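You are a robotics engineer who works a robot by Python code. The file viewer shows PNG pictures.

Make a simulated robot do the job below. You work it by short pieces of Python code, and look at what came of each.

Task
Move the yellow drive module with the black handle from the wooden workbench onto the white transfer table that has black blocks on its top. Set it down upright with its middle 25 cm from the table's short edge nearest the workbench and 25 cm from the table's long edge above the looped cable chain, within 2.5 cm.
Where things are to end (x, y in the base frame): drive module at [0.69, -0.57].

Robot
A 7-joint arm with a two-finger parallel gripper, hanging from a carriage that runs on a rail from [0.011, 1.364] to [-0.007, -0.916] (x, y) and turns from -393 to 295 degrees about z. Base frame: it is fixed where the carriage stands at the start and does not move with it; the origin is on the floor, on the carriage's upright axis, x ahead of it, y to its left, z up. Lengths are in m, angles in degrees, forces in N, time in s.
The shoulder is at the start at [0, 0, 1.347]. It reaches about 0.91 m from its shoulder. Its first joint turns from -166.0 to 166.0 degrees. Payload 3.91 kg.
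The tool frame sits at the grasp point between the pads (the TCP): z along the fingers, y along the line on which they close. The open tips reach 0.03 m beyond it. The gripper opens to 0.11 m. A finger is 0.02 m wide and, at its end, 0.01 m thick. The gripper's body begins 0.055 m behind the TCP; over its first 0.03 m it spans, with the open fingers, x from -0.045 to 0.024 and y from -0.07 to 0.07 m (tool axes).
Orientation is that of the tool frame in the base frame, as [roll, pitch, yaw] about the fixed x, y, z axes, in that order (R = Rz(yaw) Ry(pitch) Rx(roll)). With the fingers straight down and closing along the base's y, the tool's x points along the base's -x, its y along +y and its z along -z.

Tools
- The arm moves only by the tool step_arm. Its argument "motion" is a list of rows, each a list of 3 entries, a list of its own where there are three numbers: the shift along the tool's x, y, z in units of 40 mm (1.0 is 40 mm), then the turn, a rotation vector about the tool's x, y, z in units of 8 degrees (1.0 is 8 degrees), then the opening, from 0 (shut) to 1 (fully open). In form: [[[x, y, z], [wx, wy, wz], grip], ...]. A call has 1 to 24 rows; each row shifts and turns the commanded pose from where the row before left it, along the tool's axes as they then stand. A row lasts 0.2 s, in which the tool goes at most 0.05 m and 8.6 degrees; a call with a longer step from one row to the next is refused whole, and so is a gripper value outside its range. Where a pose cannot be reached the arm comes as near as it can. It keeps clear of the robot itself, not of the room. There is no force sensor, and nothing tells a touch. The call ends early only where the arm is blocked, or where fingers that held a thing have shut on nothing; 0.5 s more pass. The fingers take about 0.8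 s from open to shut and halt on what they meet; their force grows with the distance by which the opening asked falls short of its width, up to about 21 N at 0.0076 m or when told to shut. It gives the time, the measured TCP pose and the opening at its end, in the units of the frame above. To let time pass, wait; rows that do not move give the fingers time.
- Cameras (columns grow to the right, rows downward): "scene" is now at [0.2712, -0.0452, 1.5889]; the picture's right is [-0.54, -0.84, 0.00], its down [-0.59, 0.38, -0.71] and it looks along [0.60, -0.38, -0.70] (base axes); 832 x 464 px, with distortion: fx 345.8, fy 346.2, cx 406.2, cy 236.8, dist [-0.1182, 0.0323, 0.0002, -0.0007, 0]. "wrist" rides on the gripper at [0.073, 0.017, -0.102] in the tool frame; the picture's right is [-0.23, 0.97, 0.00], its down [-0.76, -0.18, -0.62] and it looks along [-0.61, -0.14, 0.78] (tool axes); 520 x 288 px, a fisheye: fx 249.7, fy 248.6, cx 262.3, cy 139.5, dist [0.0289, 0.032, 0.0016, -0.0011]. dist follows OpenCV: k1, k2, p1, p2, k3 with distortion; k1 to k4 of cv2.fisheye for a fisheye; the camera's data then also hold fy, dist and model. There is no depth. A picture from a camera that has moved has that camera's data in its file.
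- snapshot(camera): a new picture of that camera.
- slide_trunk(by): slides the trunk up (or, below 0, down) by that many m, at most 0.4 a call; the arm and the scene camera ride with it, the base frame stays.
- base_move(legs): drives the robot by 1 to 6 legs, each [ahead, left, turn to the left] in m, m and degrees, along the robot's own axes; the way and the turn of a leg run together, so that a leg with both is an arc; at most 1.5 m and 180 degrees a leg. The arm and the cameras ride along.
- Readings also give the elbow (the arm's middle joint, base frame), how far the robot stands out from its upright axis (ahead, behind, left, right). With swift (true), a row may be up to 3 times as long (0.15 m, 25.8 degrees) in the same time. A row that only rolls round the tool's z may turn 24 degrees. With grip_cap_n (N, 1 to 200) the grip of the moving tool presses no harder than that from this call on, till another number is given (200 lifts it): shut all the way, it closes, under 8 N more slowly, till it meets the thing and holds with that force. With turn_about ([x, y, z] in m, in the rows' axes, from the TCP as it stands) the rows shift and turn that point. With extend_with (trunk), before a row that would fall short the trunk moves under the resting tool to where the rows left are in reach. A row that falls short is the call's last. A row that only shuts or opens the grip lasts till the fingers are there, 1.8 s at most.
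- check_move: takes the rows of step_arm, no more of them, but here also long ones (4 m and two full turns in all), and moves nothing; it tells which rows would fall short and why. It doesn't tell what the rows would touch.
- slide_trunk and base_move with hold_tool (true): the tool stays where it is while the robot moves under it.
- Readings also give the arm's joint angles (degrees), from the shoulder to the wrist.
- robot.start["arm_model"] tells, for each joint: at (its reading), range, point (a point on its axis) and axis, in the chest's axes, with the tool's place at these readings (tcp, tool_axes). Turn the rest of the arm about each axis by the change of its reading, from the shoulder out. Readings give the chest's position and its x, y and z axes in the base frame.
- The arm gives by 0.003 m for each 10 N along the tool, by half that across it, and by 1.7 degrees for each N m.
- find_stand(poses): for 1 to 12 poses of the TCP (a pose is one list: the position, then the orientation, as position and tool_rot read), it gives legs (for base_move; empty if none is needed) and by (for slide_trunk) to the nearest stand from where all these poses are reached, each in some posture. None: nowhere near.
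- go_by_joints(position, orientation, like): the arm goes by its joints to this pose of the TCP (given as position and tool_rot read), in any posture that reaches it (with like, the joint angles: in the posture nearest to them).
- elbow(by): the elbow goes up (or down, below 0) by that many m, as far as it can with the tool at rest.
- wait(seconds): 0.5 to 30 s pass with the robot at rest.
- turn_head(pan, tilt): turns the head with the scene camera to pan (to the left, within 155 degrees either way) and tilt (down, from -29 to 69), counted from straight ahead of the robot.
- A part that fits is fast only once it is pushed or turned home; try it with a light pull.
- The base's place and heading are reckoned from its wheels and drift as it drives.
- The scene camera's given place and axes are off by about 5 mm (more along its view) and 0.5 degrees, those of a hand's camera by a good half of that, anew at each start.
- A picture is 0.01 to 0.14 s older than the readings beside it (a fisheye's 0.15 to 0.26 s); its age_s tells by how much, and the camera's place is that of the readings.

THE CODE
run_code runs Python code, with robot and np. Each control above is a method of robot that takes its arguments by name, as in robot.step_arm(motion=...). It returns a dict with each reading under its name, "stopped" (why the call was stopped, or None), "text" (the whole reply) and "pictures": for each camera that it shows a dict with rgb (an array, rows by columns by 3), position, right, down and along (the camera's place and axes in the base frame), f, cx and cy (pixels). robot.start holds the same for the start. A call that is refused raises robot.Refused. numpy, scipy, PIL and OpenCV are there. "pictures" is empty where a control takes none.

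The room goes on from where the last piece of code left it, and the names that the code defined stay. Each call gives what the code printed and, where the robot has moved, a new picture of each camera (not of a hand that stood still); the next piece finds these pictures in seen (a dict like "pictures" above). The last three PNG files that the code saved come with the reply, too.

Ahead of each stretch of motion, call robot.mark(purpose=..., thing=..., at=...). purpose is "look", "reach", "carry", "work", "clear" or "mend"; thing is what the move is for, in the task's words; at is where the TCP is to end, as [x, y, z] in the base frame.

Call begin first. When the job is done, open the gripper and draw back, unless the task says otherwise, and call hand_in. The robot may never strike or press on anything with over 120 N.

Request:
begin()

```text
The code runs in /workdir/runs/start0.
clock: 0.0
position: [0.4692, -0.0507, 1.4061]
tool_rot: [180.0, 0.0, -179.9]
gripper_width: 0.1104
joint angles: [-40.5, 104.8, 63.3, 92.1, -107.5, -115.2, -59.1]
elbow: [0.284, 0.1946, 1.454]
trunk travel left (down, up): [-0.269, 0.311]
robot x, y, heading: [-0.0003, 0.0017, 0.1]
stands out: [0.522, 0.1, 0.273, 0.13]
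chest position: [0.0002, -0.0005, 1.3464]
chest axes: [[1.0, 0.0, 0.0], [0.0, 1.0, 0.0], [0.0, 0.0, 1.0]]
head pan, tilt: [-32.4, 44.4]
at 0 s; pictures: scene, wrist
```

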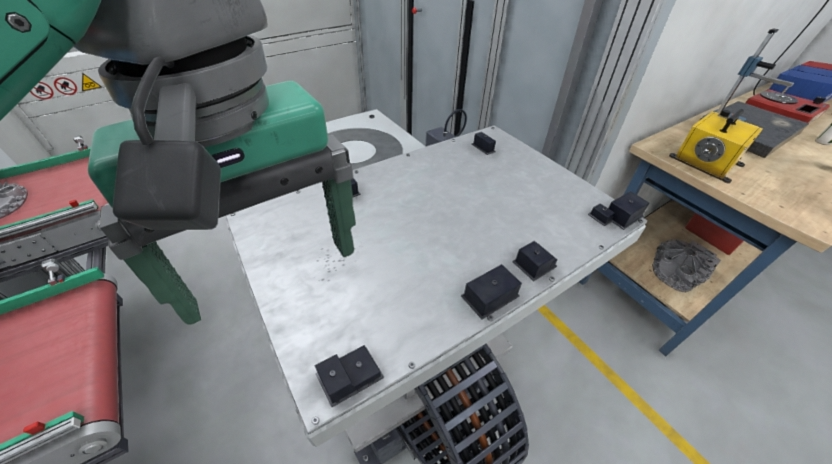

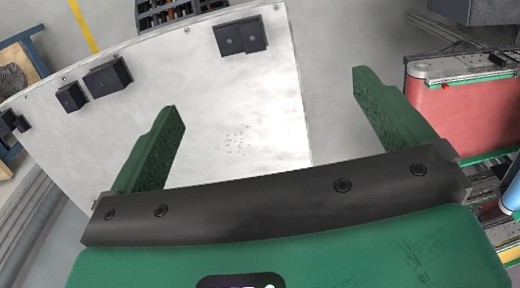

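```python
import cv2, json
from PIL import Image
s=robot.start
for k,v in s.items():
    if k!='pictures': print(k, v)
for c,p in s['pictures'].items():
    print(c,{k:v for k,v in p.items() if k!='rgb'})
def save(p,name,box=None,z=2):
    im=p['rgb']
    if box: im=im[box[1]:box[3],box[0]:box[2]]
    Image.fromarray(cv2.resize(im,None,fx=z,fy=z,interpolation=cv2.INTER_CUBIC)).save(name)
save(s['pictures']['scene'],'s0.png')
save(s['pictures']['scene'],'s0c.png',(632,10,832,210),5)
```

```text
stopped None
text clock: 0.0
position: [0.4692, -0.0507, 1.4061]
tool_rot: [180.0, 0.0, -179.9]
gripper_width: 0.1104
joint angles: [-40.5, 104.8, 63.3, 92.1, -107.5, -115.2, -59.1]
elbow: [0.284, 0.1946, 1.454]
trunk travel left (down, up): [-0.269, 0.311]
robot x, y, heading: [-0.0003, 0.0017, 0.1]
stands out: [0.522, 0.1, 0.273, 0.13]
chest position: [0.0002, -0.0005, 1.3464]
chest axes: [[1.0, 0.0, 0.0], [0.0, 1.0, 0.0], [0.0, 0.0, 1.0]]
head pan, tilt: [-32.4, 44.4]
clock 0.0
position [0.4692, -0.0507, 1.4061]
tool_rot [180.0, 0.0, -179.9]
gripper_width 0.1104
joint angles [-40.5, 104.8, 63.3, 92.1, -107.5, -115.2, -59.1]
elbow [0.284, 0.1946, 1.454]
trunk travel left (down, up) [-0.269, 0.311]
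robot x, y, heading [-0.0003, 0.0017, 0.1]
stands out [0.522, 0.1, 0.273, 0.13]
chest position [0.0002, -0.0005, 1.3464]
chest axes [[1.0, 0.0, 0.0], [0.0, 1.0, 0.0], [0.0, 0.0, 1.0]]
head pan, tilt [-32.4, 44.4]
arm_model {'at': [-40.49, 104.83, 63.25, 92.09, -107.47, -115.16, -59.12], 'range': [[-164.0, 164.0], [-66.0, 124.0], [-147.0, 147.0], [2.0, 147.0], [-164.0, 164.0], [-115.0, 115.0], [-172.0, 172.0]], 'point': [[0.0, 0.0, 0.1028], [0.0, 0.0, 0.0], [0.0784, 0.067, 0.0273], [0.2799, 0.1949, 0.1073], [0.3594, 0.1319, 0.1644], [0.4683, -0.0499, 0.2641], [0.4683, -0.0499, 0.1941]], 'axis': [[0.0, 0.0, -1.0], [0.6494, -0.7605, 0.0], [0.7352, 0.6277, 0.2559], [0.466, -0.1938, -0.8633], [0.4652, -0.7763, 0.4254], [-0.8578, -0.514, 0.0001], [0.0001, -0.0002, -1.0]], 'slides': [False, False, False, False, False, False, False], 'tcp': [0.4683, -0.05, 0.0591], 'tool_axes': [[-1.0, -0.0009, -0.0001], [-0.0009, 1.0, -0.0002], [0.0001, -0.0002, -1.0]]}
scene {'position': array([ 0.2712, -0.0452,  1.5889]), 'right': array([-0.5364, -0.8439,  0.    ]), 'down': array([-0.5905,  0.3753, -0.7144]), 'along': array([ 0.6029, -0.3832, -0.6997]), 'f': 345.8, 'cx': 406.2, 'cy': 236.8, 'fy': 346.2, 'dist': array([-0.1182,  0.0323,  0.0002, -0.0007,  0.    ]), 'model': 'radial', 'age_s': 0.048}
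wrist {'position': array([ 0.3956, -0.0327,  1.5069]), 'right': array([0.2263, 0.974 , 0.0011]), 'down': array([ 0.7613, -0.1777,  0.6236]), 'along': array([ 0.6076, -0.1403, -0.7818]), 'f': 249.7, 'cx': 262.3, 'cy': 139.5, 'fy': 248.6, 'dist': array([ 0.0289,  0.032 ,  0.0016, -0.0011]), 'model': 'fisheye', 'age_s': 0.2}
at 0 s; pictures: s0.png, s0c.png
```

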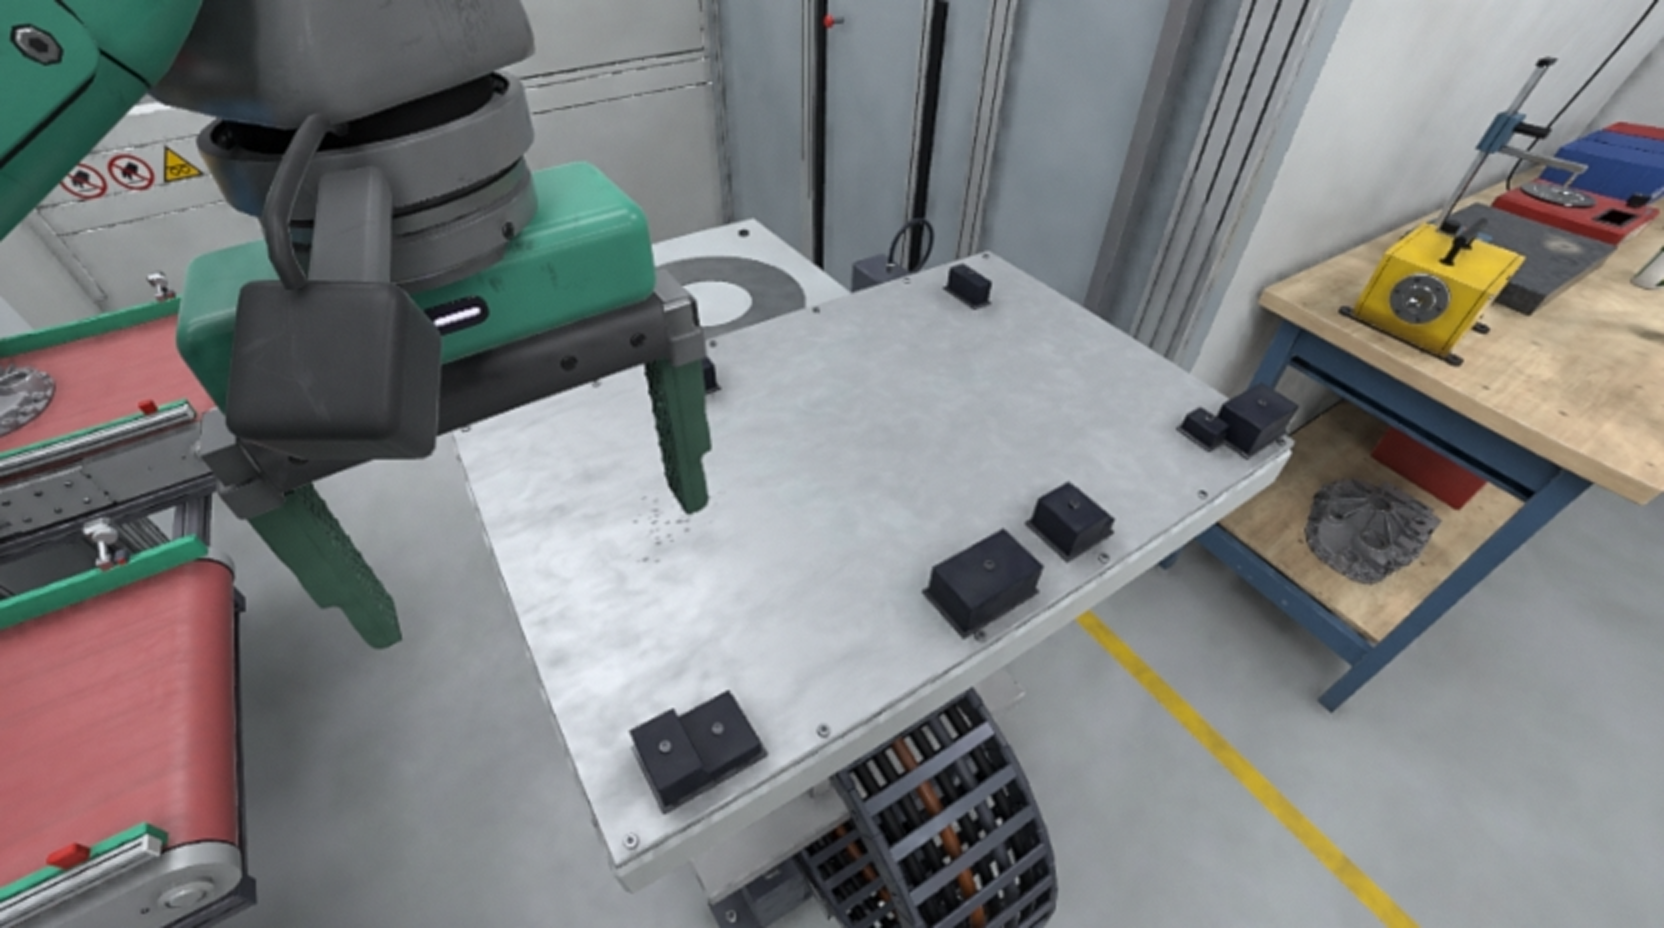

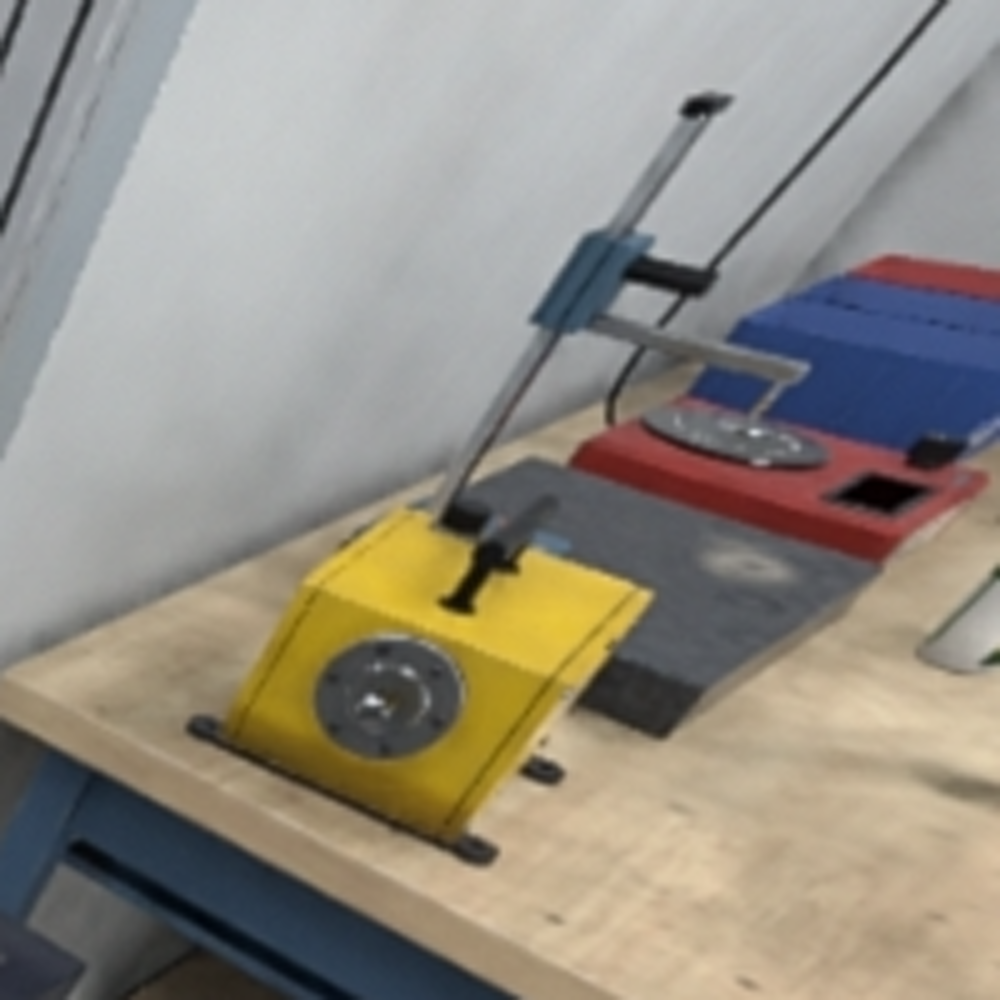

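```python
from scipy.spatial.transform import Rotation as Rot
np.set_printoptions(precision=4,suppress=True)
def KK(p): return np.array([[p['f'],0,p['cx']],[0,p['fy'],p['cy']],[0,0,1.]])
def RR(p): return np.stack([p['right'],p['down'],p['along']],1)
def ray(p,uv):
    pt=np.array(uv,float).reshape(1,1,2)
    if p['model']=='fisheye': n=cv2.fisheye.undistortPoints(pt,KK(p),np.array(p['dist'],float))
    else: n=cv2.undistortPointsIter(pt,KK(p),np.array(p['dist'],float),None,None,(3,100,1e-9))
    d=RR(p)@np.array([*n.ravel(),1]); return d/np.linalg.norm(d)
def proj(p,X):
    X=np.atleast_2d(X); c=(X-p['position'])@RR(p)
    if p['model']=='fisheye': u,_=cv2.fisheye.projectPoints(c.reshape(-1,1,3),np.zeros(3),np.zeros(3),KK(p),np.array(p['dist'],float))
    else: u,_=cv2.projectPoints(c.reshape(-1,1,3),np.zeros(3),np.zeros(3),KK(p),np.array(p['dist'],float))
    return u.reshape(-1,2)
def onz(p,uv,z):
    d=ray(p,uv); return p['position']+d*(z-p['position'][2])/d[2]
def tri(*obs):
    A=np.zeros((3,3));b=np.zeros(3)
    for p,uv in obs:
        d=ray(p,uv);M=np.eye(3)-np.outer(d,d);A+=M;b+=M@p['position']
    X=np.linalg.solve(A,b)
    return X,[float(np.linalg.norm(proj(p,X)[0]-uv).round(2)) for p,uv in obs]
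S0=s['pictures']['scene'];W0=s['pictures']['wrist']
save(W0,'w0.png',(0,0,340,200),4)
save(S0,'s0d.png',(280,180,680,464),4)
```

```text
at 0 s; pictures: w0.png, s0d.png
```

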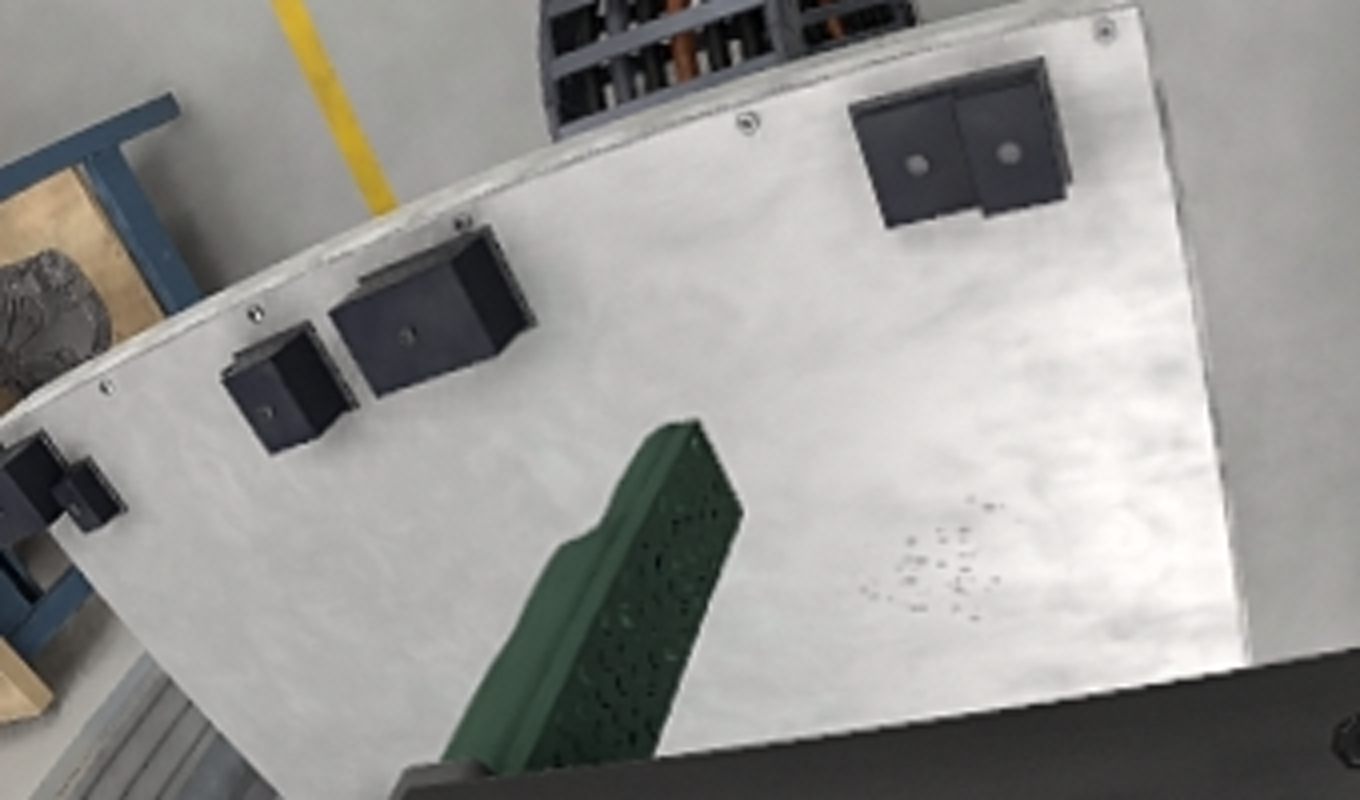

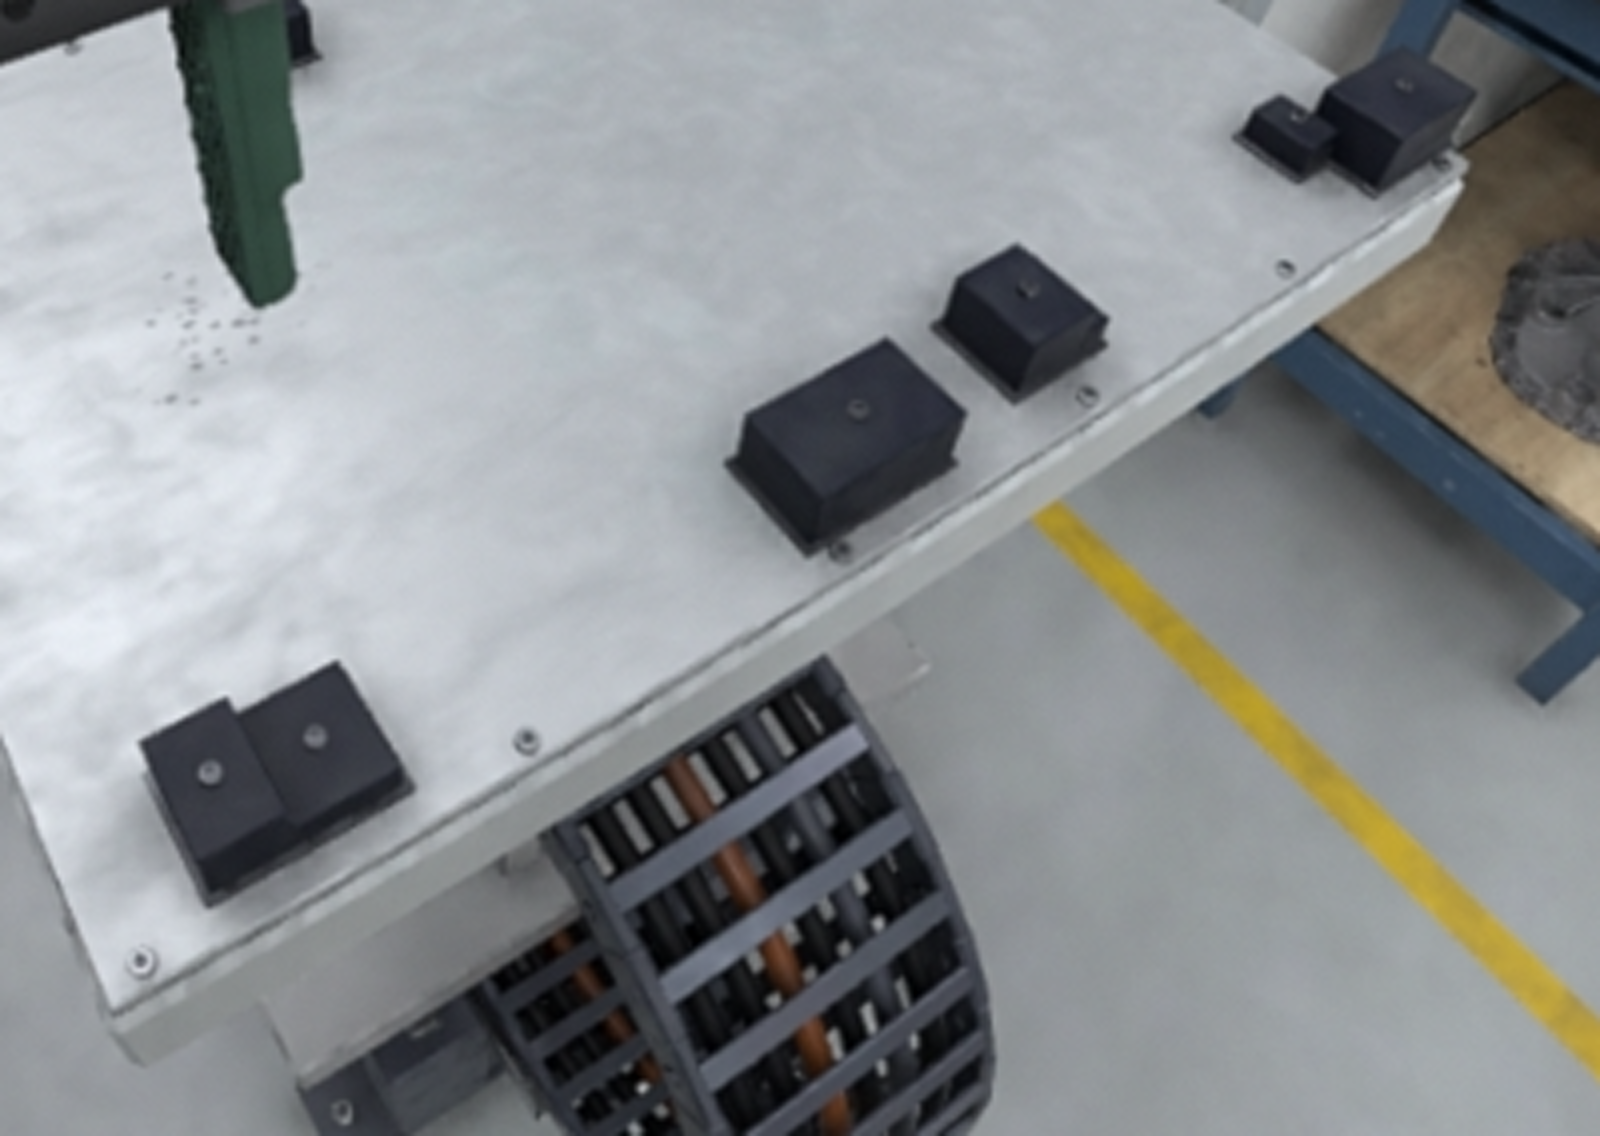

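```python
def px(u,v,o=(0,0),z=1): return np.array([o[0]+(u+.5)/z-.5,o[1]+(v+.5)/z-.5])
pairs=[((141,961),(1104,29)),((527,740),(748,122)),((840,549),(462,221)),((1087,396),(256,314)),((1285,267),(107,387)),((210,771),(1009,152)),((315,736),(917,165)),((858,408),(408,335)),((1028,289),(267,411))]
for a,b in pairs: print(tri((S0,px(*a,(280,180),4)),(W0,px(*b,(0,0),4))))
for z in (0.9,0.95,1.0):
    print(z,[onz(S0,px(*q,z=2),z) for q in [(615,870),(1293,440),(990,252),(452,430)]])
print('bench foot',onz(S0,px(1330,710,z=2),0))
for z in (0.8,0.85,0.9,0.95):
    print(z,[onz(S0,px(*q,(632,10),5),z) for q in [(205,727),(477,850),(543,770),(0,675)]])
```

```text
(array([ 0.4555, -0.0235,  1.1159]), [1.85, 1.51])
(array([ 0.4572, -0.1724,  1.1065]), [0.04, 0.02])
(array([ 0.4568, -0.3244,  1.1024]), [1.36, 1.18])
(array([ 0.4591, -0.4852,  1.091 ]), [0.96, 0.81])
(array([ 0.4593, -0.6467,  1.0861]), [1.19, 0.98])
(array([ 0.4863, -0.0676,  1.1513]), [0.9, 0.8])
(array([ 0.487 , -0.1045,  1.1346]), [0.6, 0.55])
(array([ 0.4911, -0.3576,  1.1355]), [1.45, 1.29])
(array([ 0.5024, -0.4768,  1.129 ]), [1.3, 1.13])
0.9 [array([0.5215, 0.0125, 0.9   ]), array([ 0.52  , -1.1098,  0.9   ]), array([ 1.2414, -1.1201,  0.9   ]), array([1.2534, 0.0039, 0.9   ])]
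0.95 [array([0.5033, 0.0083, 0.95  ]), array([ 0.5019, -1.0325,  0.95  ]), array([ 1.171 , -1.0421,  0.95  ]), array([1.1821, 0.0003, 0.95  ])]
1.0 [array([0.4852, 0.0041, 1.    ]), array([ 0.4839, -0.9553,  1.    ]), array([ 1.1006, -0.9641,  1.    ]), array([ 1.1108, -0.0032,  1.    ])]
bench foot [ 0.1924 -1.5758  0.    ]
0.8 [array([ 0.7401, -1.8434,  0.8   ]), array([ 0.496 , -1.8648,  0.8   ]), array([ 0.5189, -2.0826,  0.8   ]), array([ 0.903 , -1.7453,  0.8   ])]
0.85 [array([ 0.7104, -1.7294,  0.85  ]), array([ 0.4818, -1.7494,  0.85  ]), array([ 0.5032, -1.9535,  0.85  ]), array([ 0.863 , -1.6376,  0.85  ])]
0.9 [array([ 0.6807, -1.6155,  0.9   ]), array([ 0.4675, -1.6341,  0.9   ]), array([ 0.4875, -1.8244,  0.9   ]), array([ 0.823 , -1.5298,  0.9   ])]
0.95 [array([ 0.651 , -1.5015,  0.95  ]), array([ 0.4533, -1.5188,  0.95  ]), array([ 0.4718, -1.6952,  0.95  ]), array([ 0.7829, -1.4221,  0.95  ])]
at 0 s; pictures: none, as the robot has not moved
```

```python
robot.mark(purpose="look",thing="yellow drive module on the wooden workbench",at=list(s['position']))
r=robot.turn_head(pan=-68,tilt=33)
print(r['text']); print(r['pictures'].keys())
S1=robot.snapshot(camera='scene')['pictures']['scene']
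print({k:v for k,v in S1.items() if k!='rgb'})
save(S1,'s1.png')
```

```text
clock: 1.4
position: [0.4692, -0.0507, 1.4061]
tool_rot: [180.0, 0.0, -179.9]
gripper_width: 0.1104
joint angles: [-40.5, 104.8, 63.3, 92.1, -107.5, -115.2, -59.1]
elbow: [0.284, 0.1946, 1.454]
trunk travel left (down, up): [-0.269, 0.311]
robot x, y, heading: [-0.0003, 0.0017, 0.1]
stands out: [0.522, 0.1, 0.273, 0.128]
chest position: [0.0002, -0.0005, 1.3464]
chest axes: [[1.0, 0.0, 0.0], [0.0, 1.0, 0.0], [0.0, 0.0, 1.0]]
head pan, tilt: [-68.0, 33.1]
dict_keys([])
{'position': array([ 0.2346, -0.0853,  1.6064]), 'right': array([-0.9269, -0.3754,  0.    ]), 'down': array([-0.2048,  0.5057, -0.8381]), 'along': array([ 0.3146, -0.7768, -0.5456]), 'f': 345.8, 'cx': 406.2, 'cy': 236.8, 'fy': 346.2, 'dist': array([-0.1182,  0.0323,  0.0002, -0.0007,  0.    ]), 'model': 'radial', 'age_s': 0.032}
at 1 s; pictures: scene, wrist, s1.png
```

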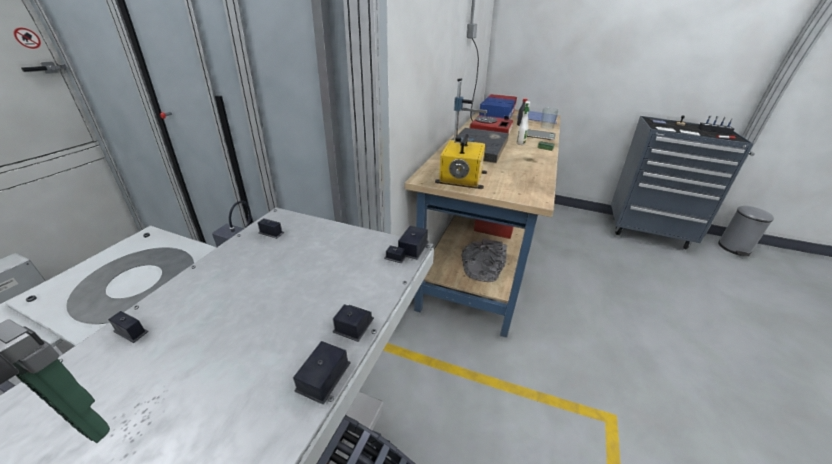

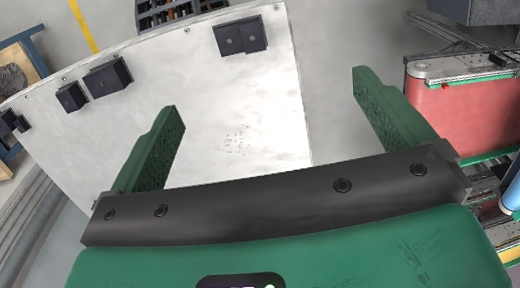

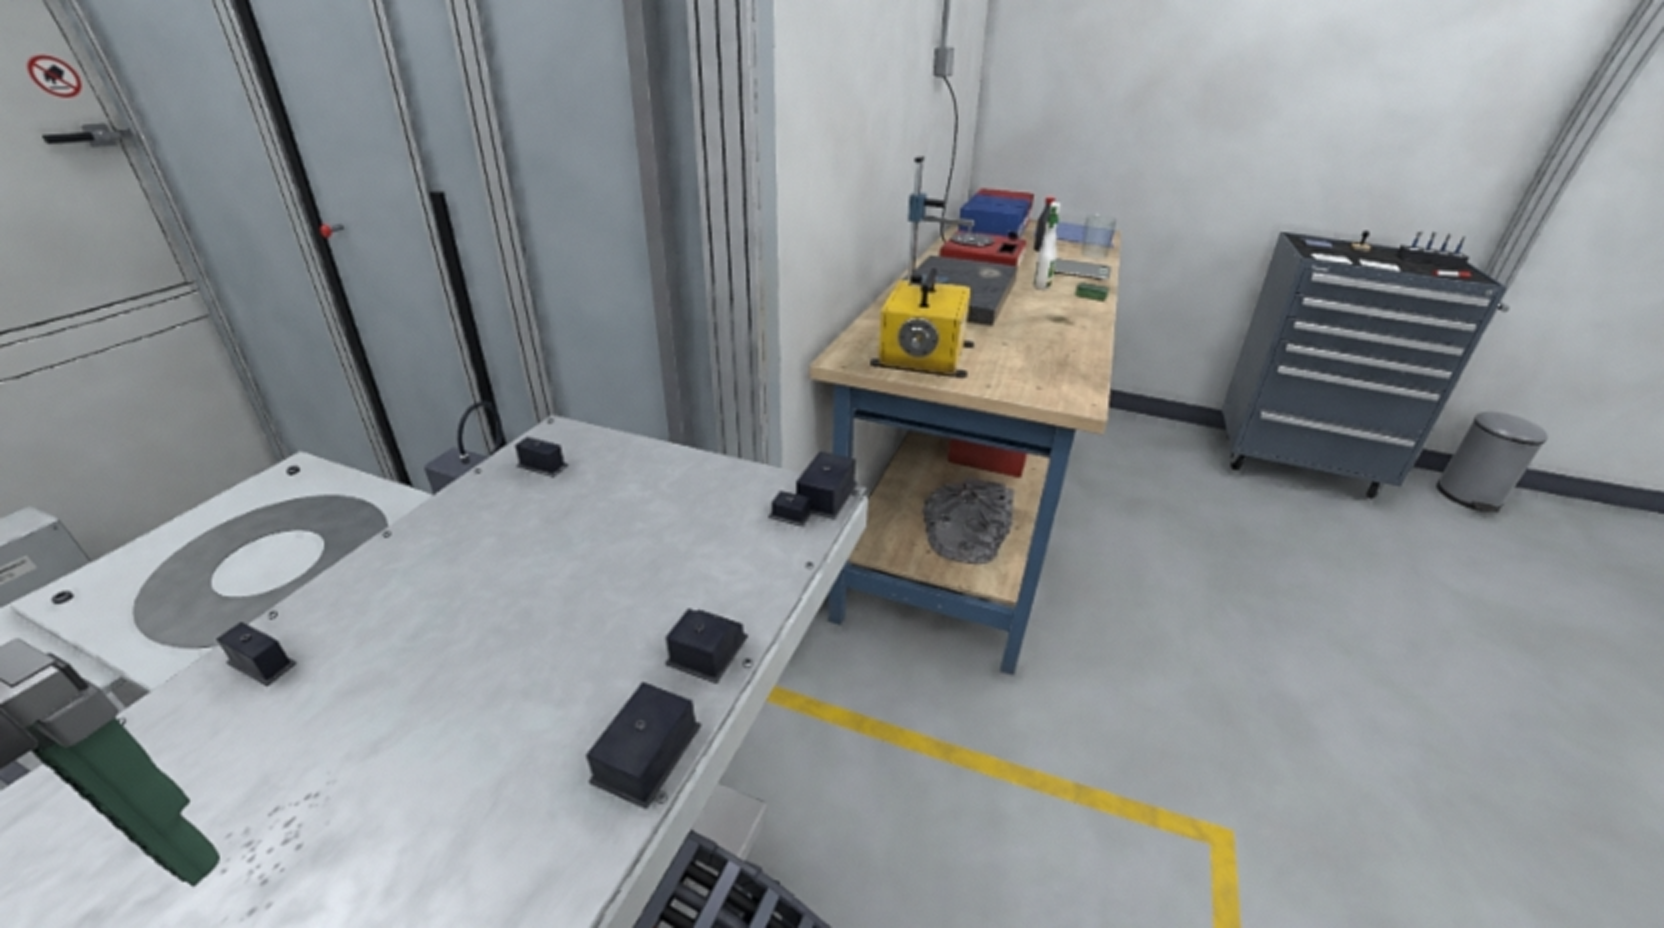

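```python
save(S1,'s1c.png',(400,100,570,240),7)
print('feet',onz(S1,px(1008,672,z=2),0),onz(S1,px(835,623,z=2),0))
for z in (0.85,0.9,0.95,1.0):
    print(z,[onz(S1,px(*q,z=2),z) for q in [(811,367),(1106,421),(875,361),(961,374),(969,344)]])
for P in [(0.57,-1.62,1.14),(0.55,-1.56,1.16),(0.57,-1.70,1.1)]:
  for yaw in (90,-90):
    try: print(P,yaw,robot.find_stand(poses=[[*P,180,0,yaw]])['text'])
    except Exception as e: print(e)
```

```text
feet [ 0.2106 -1.5853  0.    ] [ 0.7661 -1.5872  0.    ]
0.85 [array([ 0.8696, -1.6401,  0.85  ]), array([ 0.1223, -1.6291,  0.85  ]), array([ 0.725 , -1.7416,  0.85  ]), array([ 0.4923, -1.7495,  0.85  ]), array([ 0.5125, -1.9615,  0.85  ])]
0.9 [array([ 0.8277, -1.5373,  0.9   ]), array([ 0.1297, -1.527 ,  0.9   ]), array([ 0.6926, -1.6321,  0.9   ]), array([ 0.4753, -1.6395,  0.9   ]), array([ 0.4942, -1.8375,  0.9   ])]
0.95 [array([ 0.7857, -1.4345,  0.95  ]), array([ 0.1371, -1.425 ,  0.95  ]), array([ 0.6602, -1.5226,  0.95  ]), array([ 0.4583, -1.5295,  0.95  ]), array([ 0.4758, -1.7134,  0.95  ])]
1.0 [array([ 0.7437, -1.3317,  1.    ]), array([ 0.1445, -1.3229,  1.    ]), array([ 0.6278, -1.4131,  1.    ]), array([ 0.4412, -1.4195,  1.    ]), array([ 0.4574, -1.5894,  1.    ])]
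(0.57, -1.62, 1.14) 90 legs: None
by: None
(0.57, -1.62, 1.14) -90 legs: None
by: None
(0.55, -1.56, 1.16) 90 legs: None
by: None
(0.55, -1.56, 1.16) -90 legs: None
by: None
(0.57, -1.7, 1.1) 90 legs: None
by: None
(0.57, -1.7, 1.1) -90 legs: None
by: None
at 1 s; pictures: scene, wrist, s1c.png
```

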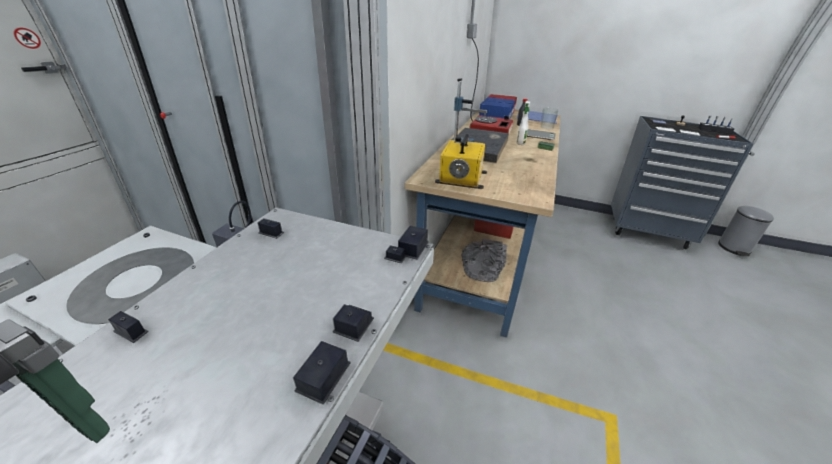

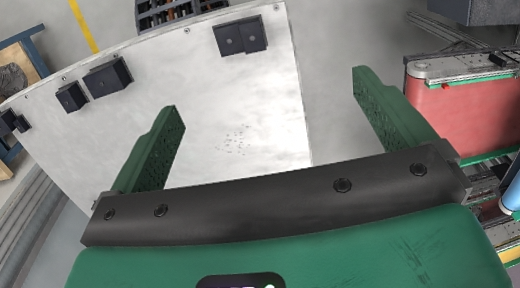

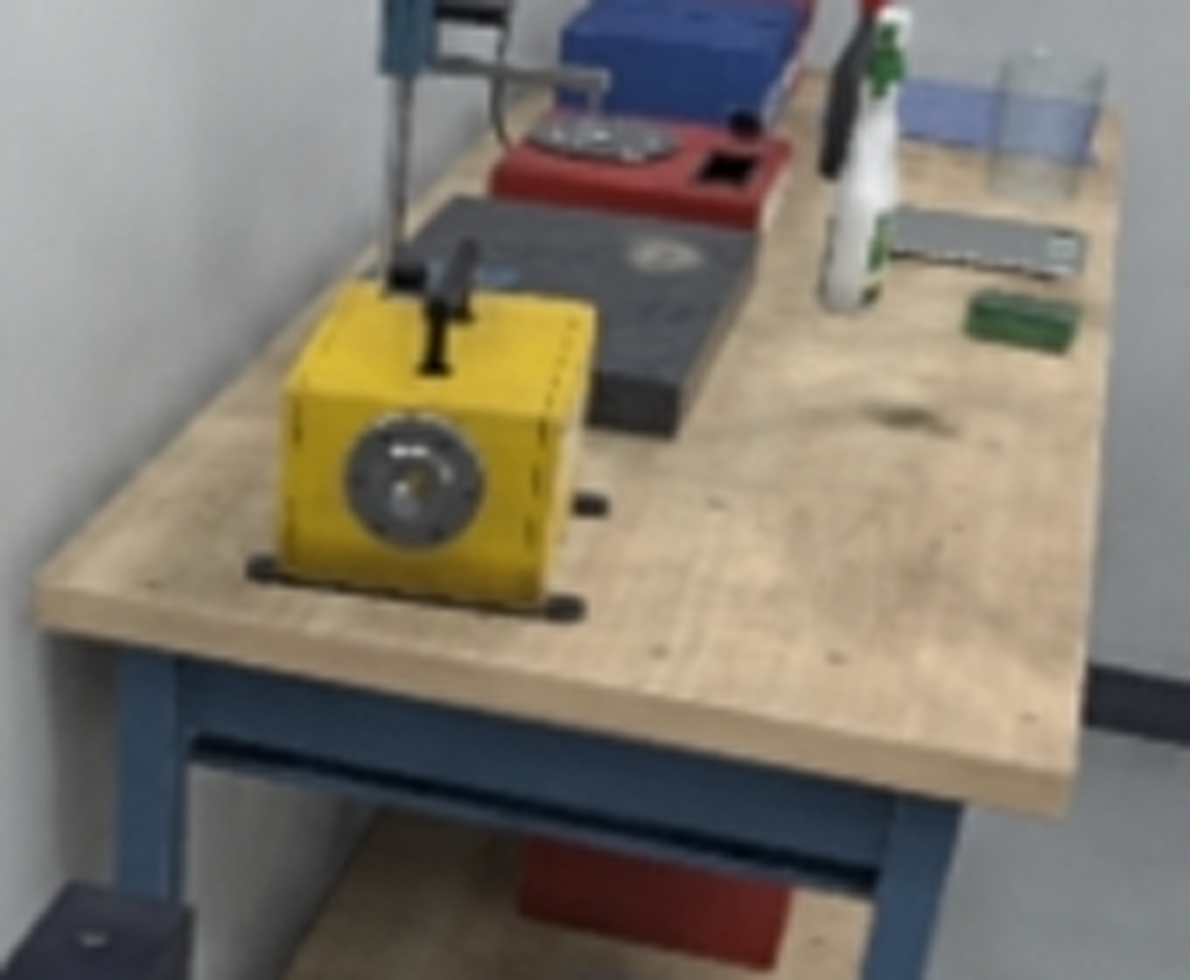

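```python
print('foot',tri((S1,px(1008,672,z=2)),(S0,px(1330,710,z=2)),(W0,px(176,103,z=4))))
print('corner',tri((S1,px(811,367,z=2)),(S0,px(1260,291,z=2)),(W0,px(44,716,z=4))))
print('modfoot',tri((S1,px(565,607,(400,100),7)),(S0,px(477,850,(632,10),5))))
print('modfoot2',tri((S1,px(263,570,(400,100),7)),(S0,px(205,727,(632,10),5))))
for y in (-1.2,-1.3,-1.4,-1.5,-1.6,-1.7):
    for x in (0.1,0.5):
        print(x,y,robot.find_stand(poses=[[x,y,1.2,180,0,90]])['text'].replace('\n',' '))
```

```text
foot (array([ 0.2028, -1.5594,  0.0209]), [1.67, 2.16, 0.3])
corner (array([ 0.8381, -1.561 ,  0.8831]), [0.98, 1.01, 0.46])
modfoot (array([ 0.4552, -1.5201,  0.953 ]), [0.84, 1.05])
modfoot2 (array([ 0.6483, -1.4861,  0.9598]), [0.72, 0.85])
0.1 -1.2 legs: [[-0.0052, -0.6691, 0.0]] by: 0.0
0.5 -1.2 legs: [[-0.0071, -0.9129, 0.0]] by: 0.0
0.1 -1.3 legs: [[-0.0058, -0.75, 0.0]] by: 0.0
0.5 -1.3 legs: [[-0.0071, -0.9129, 0.0]] by: 0.0
0.1 -1.4 legs: [[-0.0071, -0.9075, 0.0]] by: 0.0
0.5 -1.4 legs: None by: None
0.1 -1.5 legs: [[-0.0071, -0.9129, 0.0]] by: 0.0
0.5 -1.5 legs: None by: None
0.1 -1.6 legs: None by: None
0.5 -1.6 legs: None by: None
0.1 -1.7 legs: None by: None
0.5 -1.7 legs: None by: None
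at 1 s; pictures: scene, wrist
```

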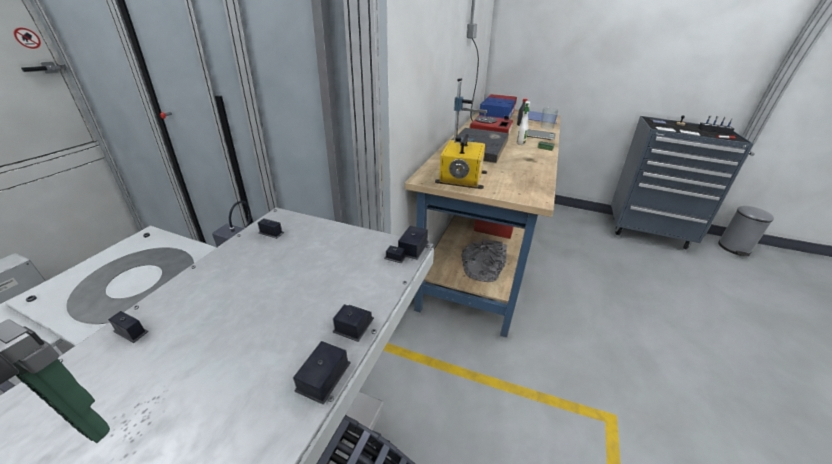

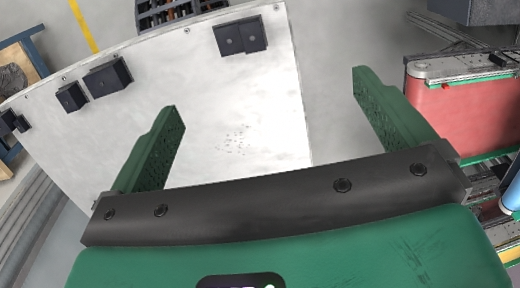

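```python
robot.mark(purpose="look",thing="wooden workbench",at=list(s['position']))
r=robot.turn_head(pan=-150,tilt=30)
S2=robot.snapshot(camera='scene')['pictures']['scene']
save(S2,'s2.png')
```

```text
at 3 s; pictures: scene, wrist, s2.png
```

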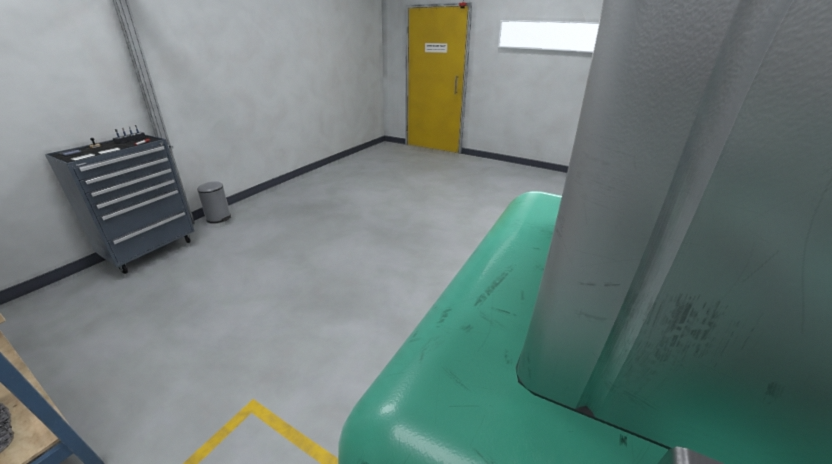

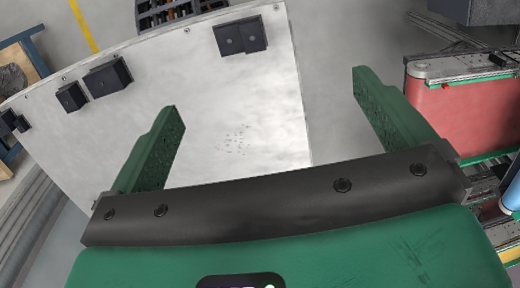

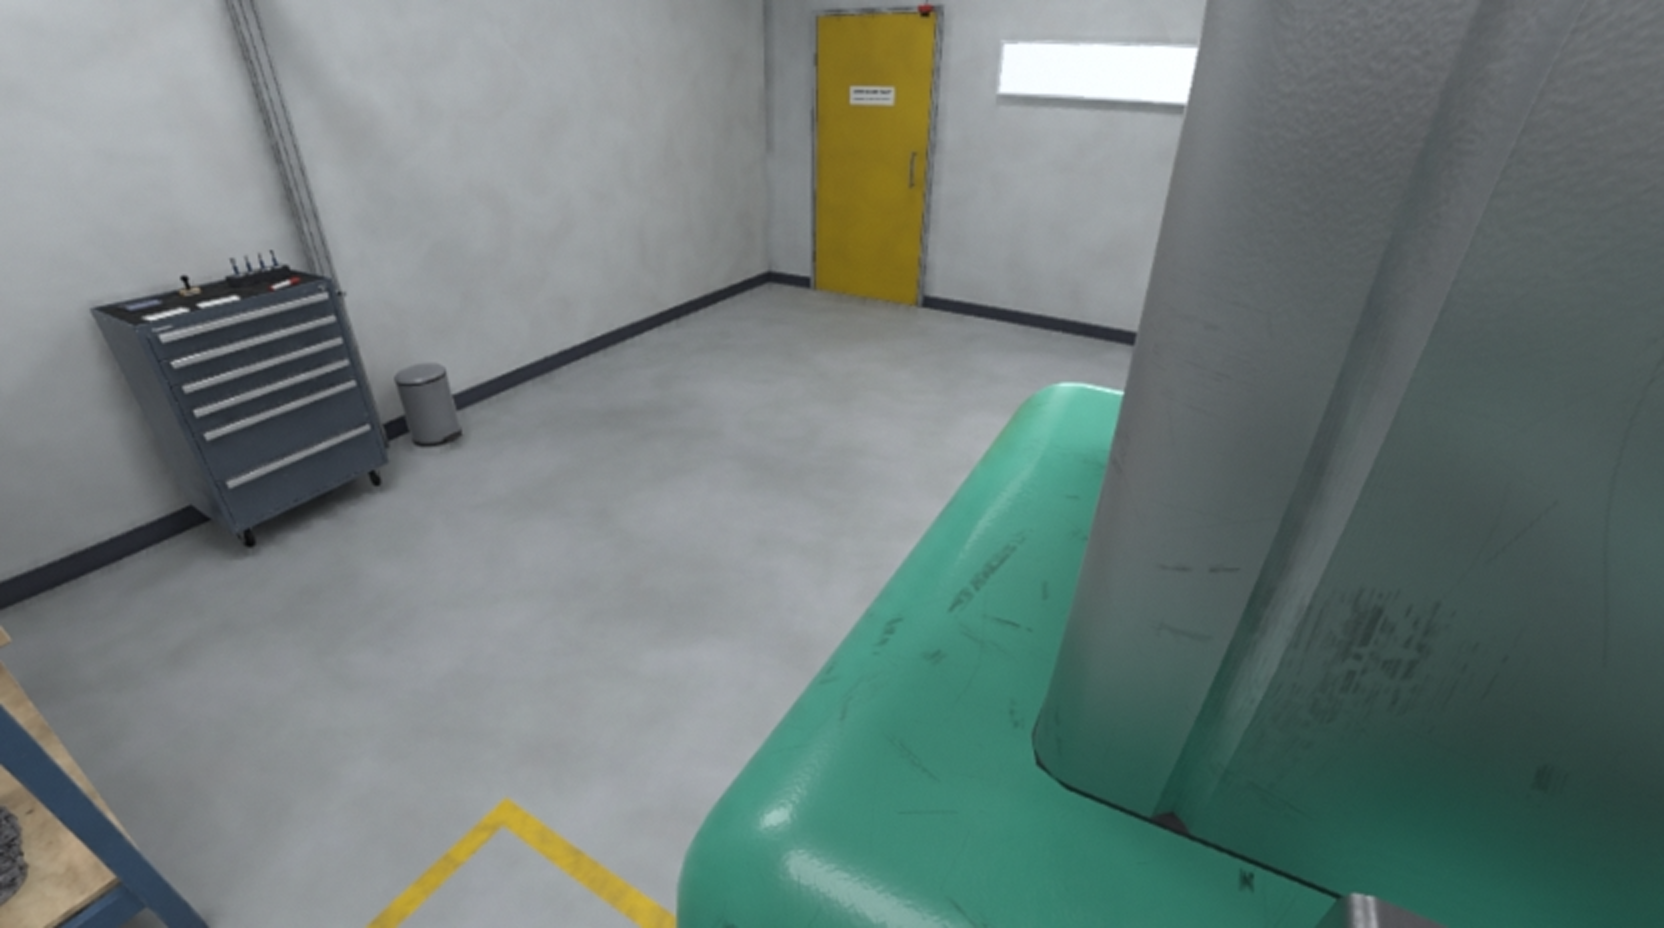

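```python
robot.mark(purpose="reach",thing="yellow drive module",at=[0.462,-0.966,1.406])
r=robot.turn_head(pan=-68,tilt=33)
r=robot.base_move(legs=[[-0.008,-0.9177,0]])
print(r['text'],r['stopped'])
S3=robot.snapshot(camera='scene')['pictures']['scene']
print({k:v for k,v in S3.items() if k!='rgb'})
save(S3,'s3.png')
```

```text
clock: 10.1
position: [0.4597, -0.9668, 1.4055]
tool_rot: [180.0, 0.0, 179.4]
gripper_width: 0.1104
joint angles: [-40.5, 104.8, 63.3, 92.1, -107.5, -115.2, -59.1]
elbow: [0.2768, -0.7221, 1.4564]
trunk travel left (down, up): [-0.269, 0.311]
robot x, y, heading: [-0.0069, -0.9117, -0.9]
stands out: [0.522, 0.1, 0.273, 0.128]
chest position: [-0.0067, -0.9122, 1.3474]
chest axes: [[0.9999, -0.0111, 0.0], [0.0111, 0.9999, 0.0], [0.0, 0.0, 1.0]]
head pan, tilt: [-68.1, 33.0] None
{'position': array([ 0.2261, -1.0003,  1.6066]), 'right': array([-0.9316, -0.3634,  0.    ]), 'down': array([-0.1977,  0.5068, -0.8391]), 'along': array([ 0.3049, -0.7817, -0.5439]), 'f': 345.8, 'cx': 406.2, 'cy': 236.8, 'fy': 346.2, 'dist': array([-0.1182,  0.0323,  0.0002, -0.0007,  0.    ]), 'model': 'radial', 'age_s': 0.019}
at 10 s; pictures: scene, wrist, s3.png
```

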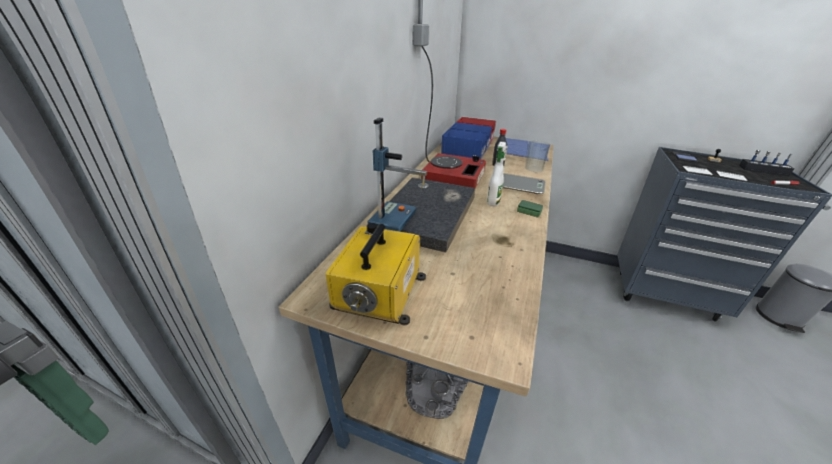

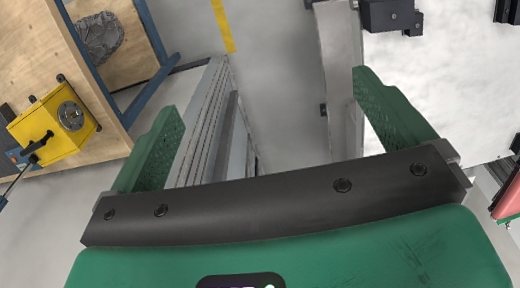

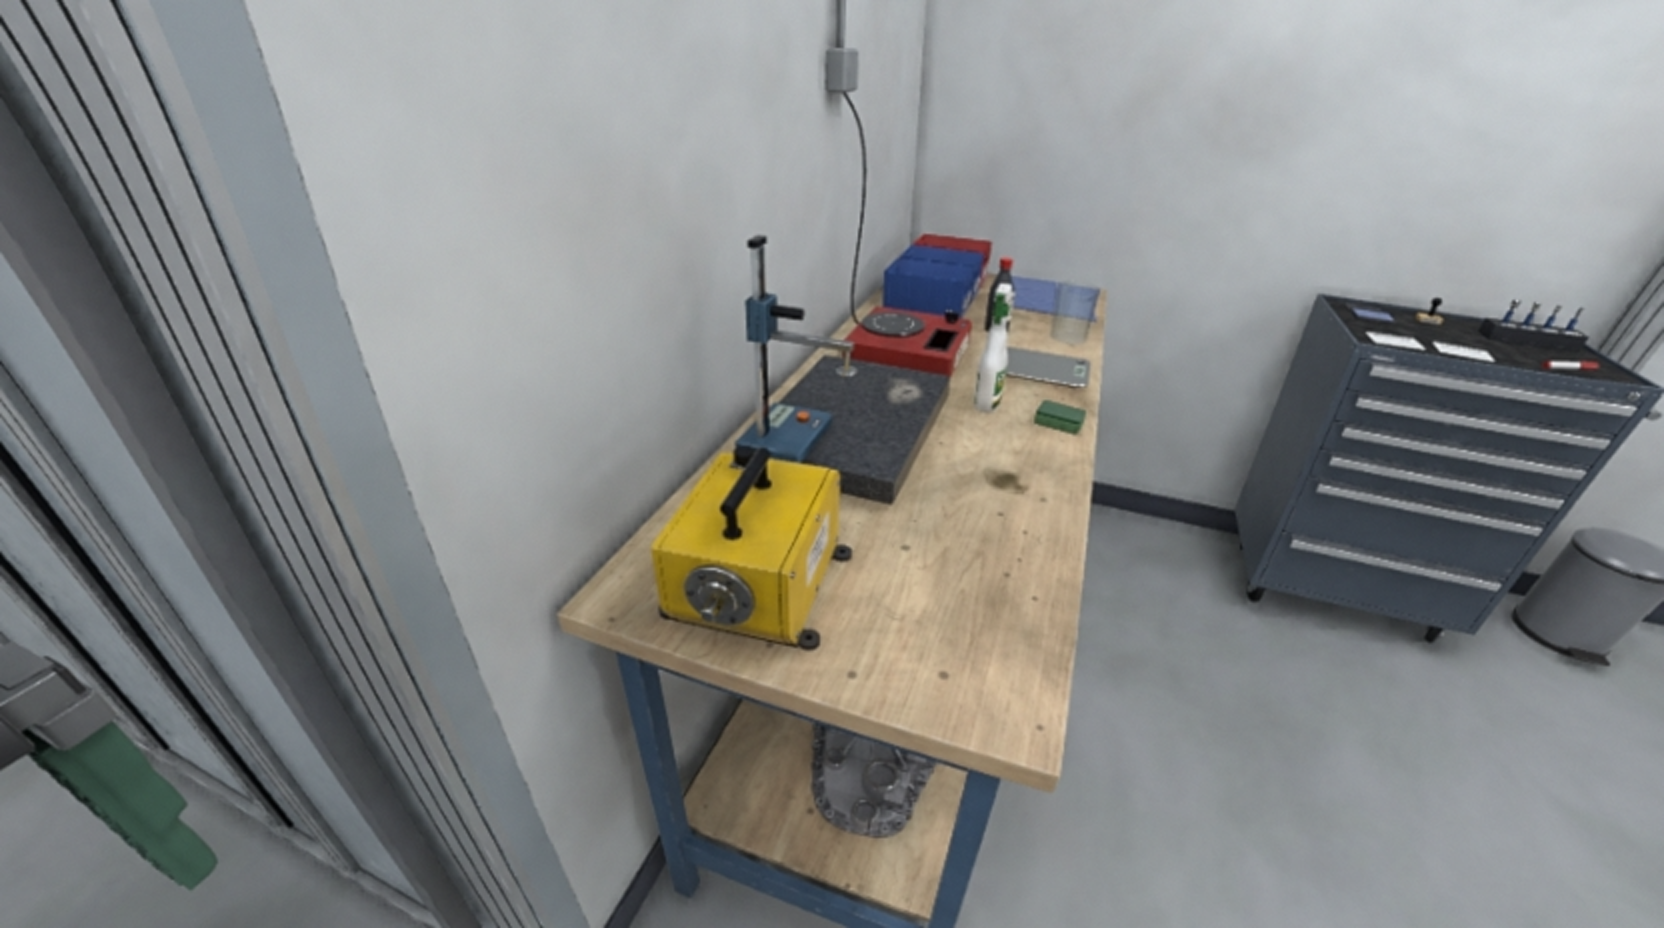

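```python
def avg(cam,n=6):
    ps=[robot.snapshot(camera=cam)['pictures'][cam] for _ in range(n)]
    p=dict(ps[-1]); p['rgb']=np.mean([q['rgb'].astype(float) for q in ps],0).round().astype(np.uint8); return p
W3=seen['wrist']
save(S3,'s3c.png',(310,205,440,335),8)
save(W3,'w3c.png',(0,60,140,190),8)
```

```text
at 10 s; pictures: s3c.png, w3c.png
```

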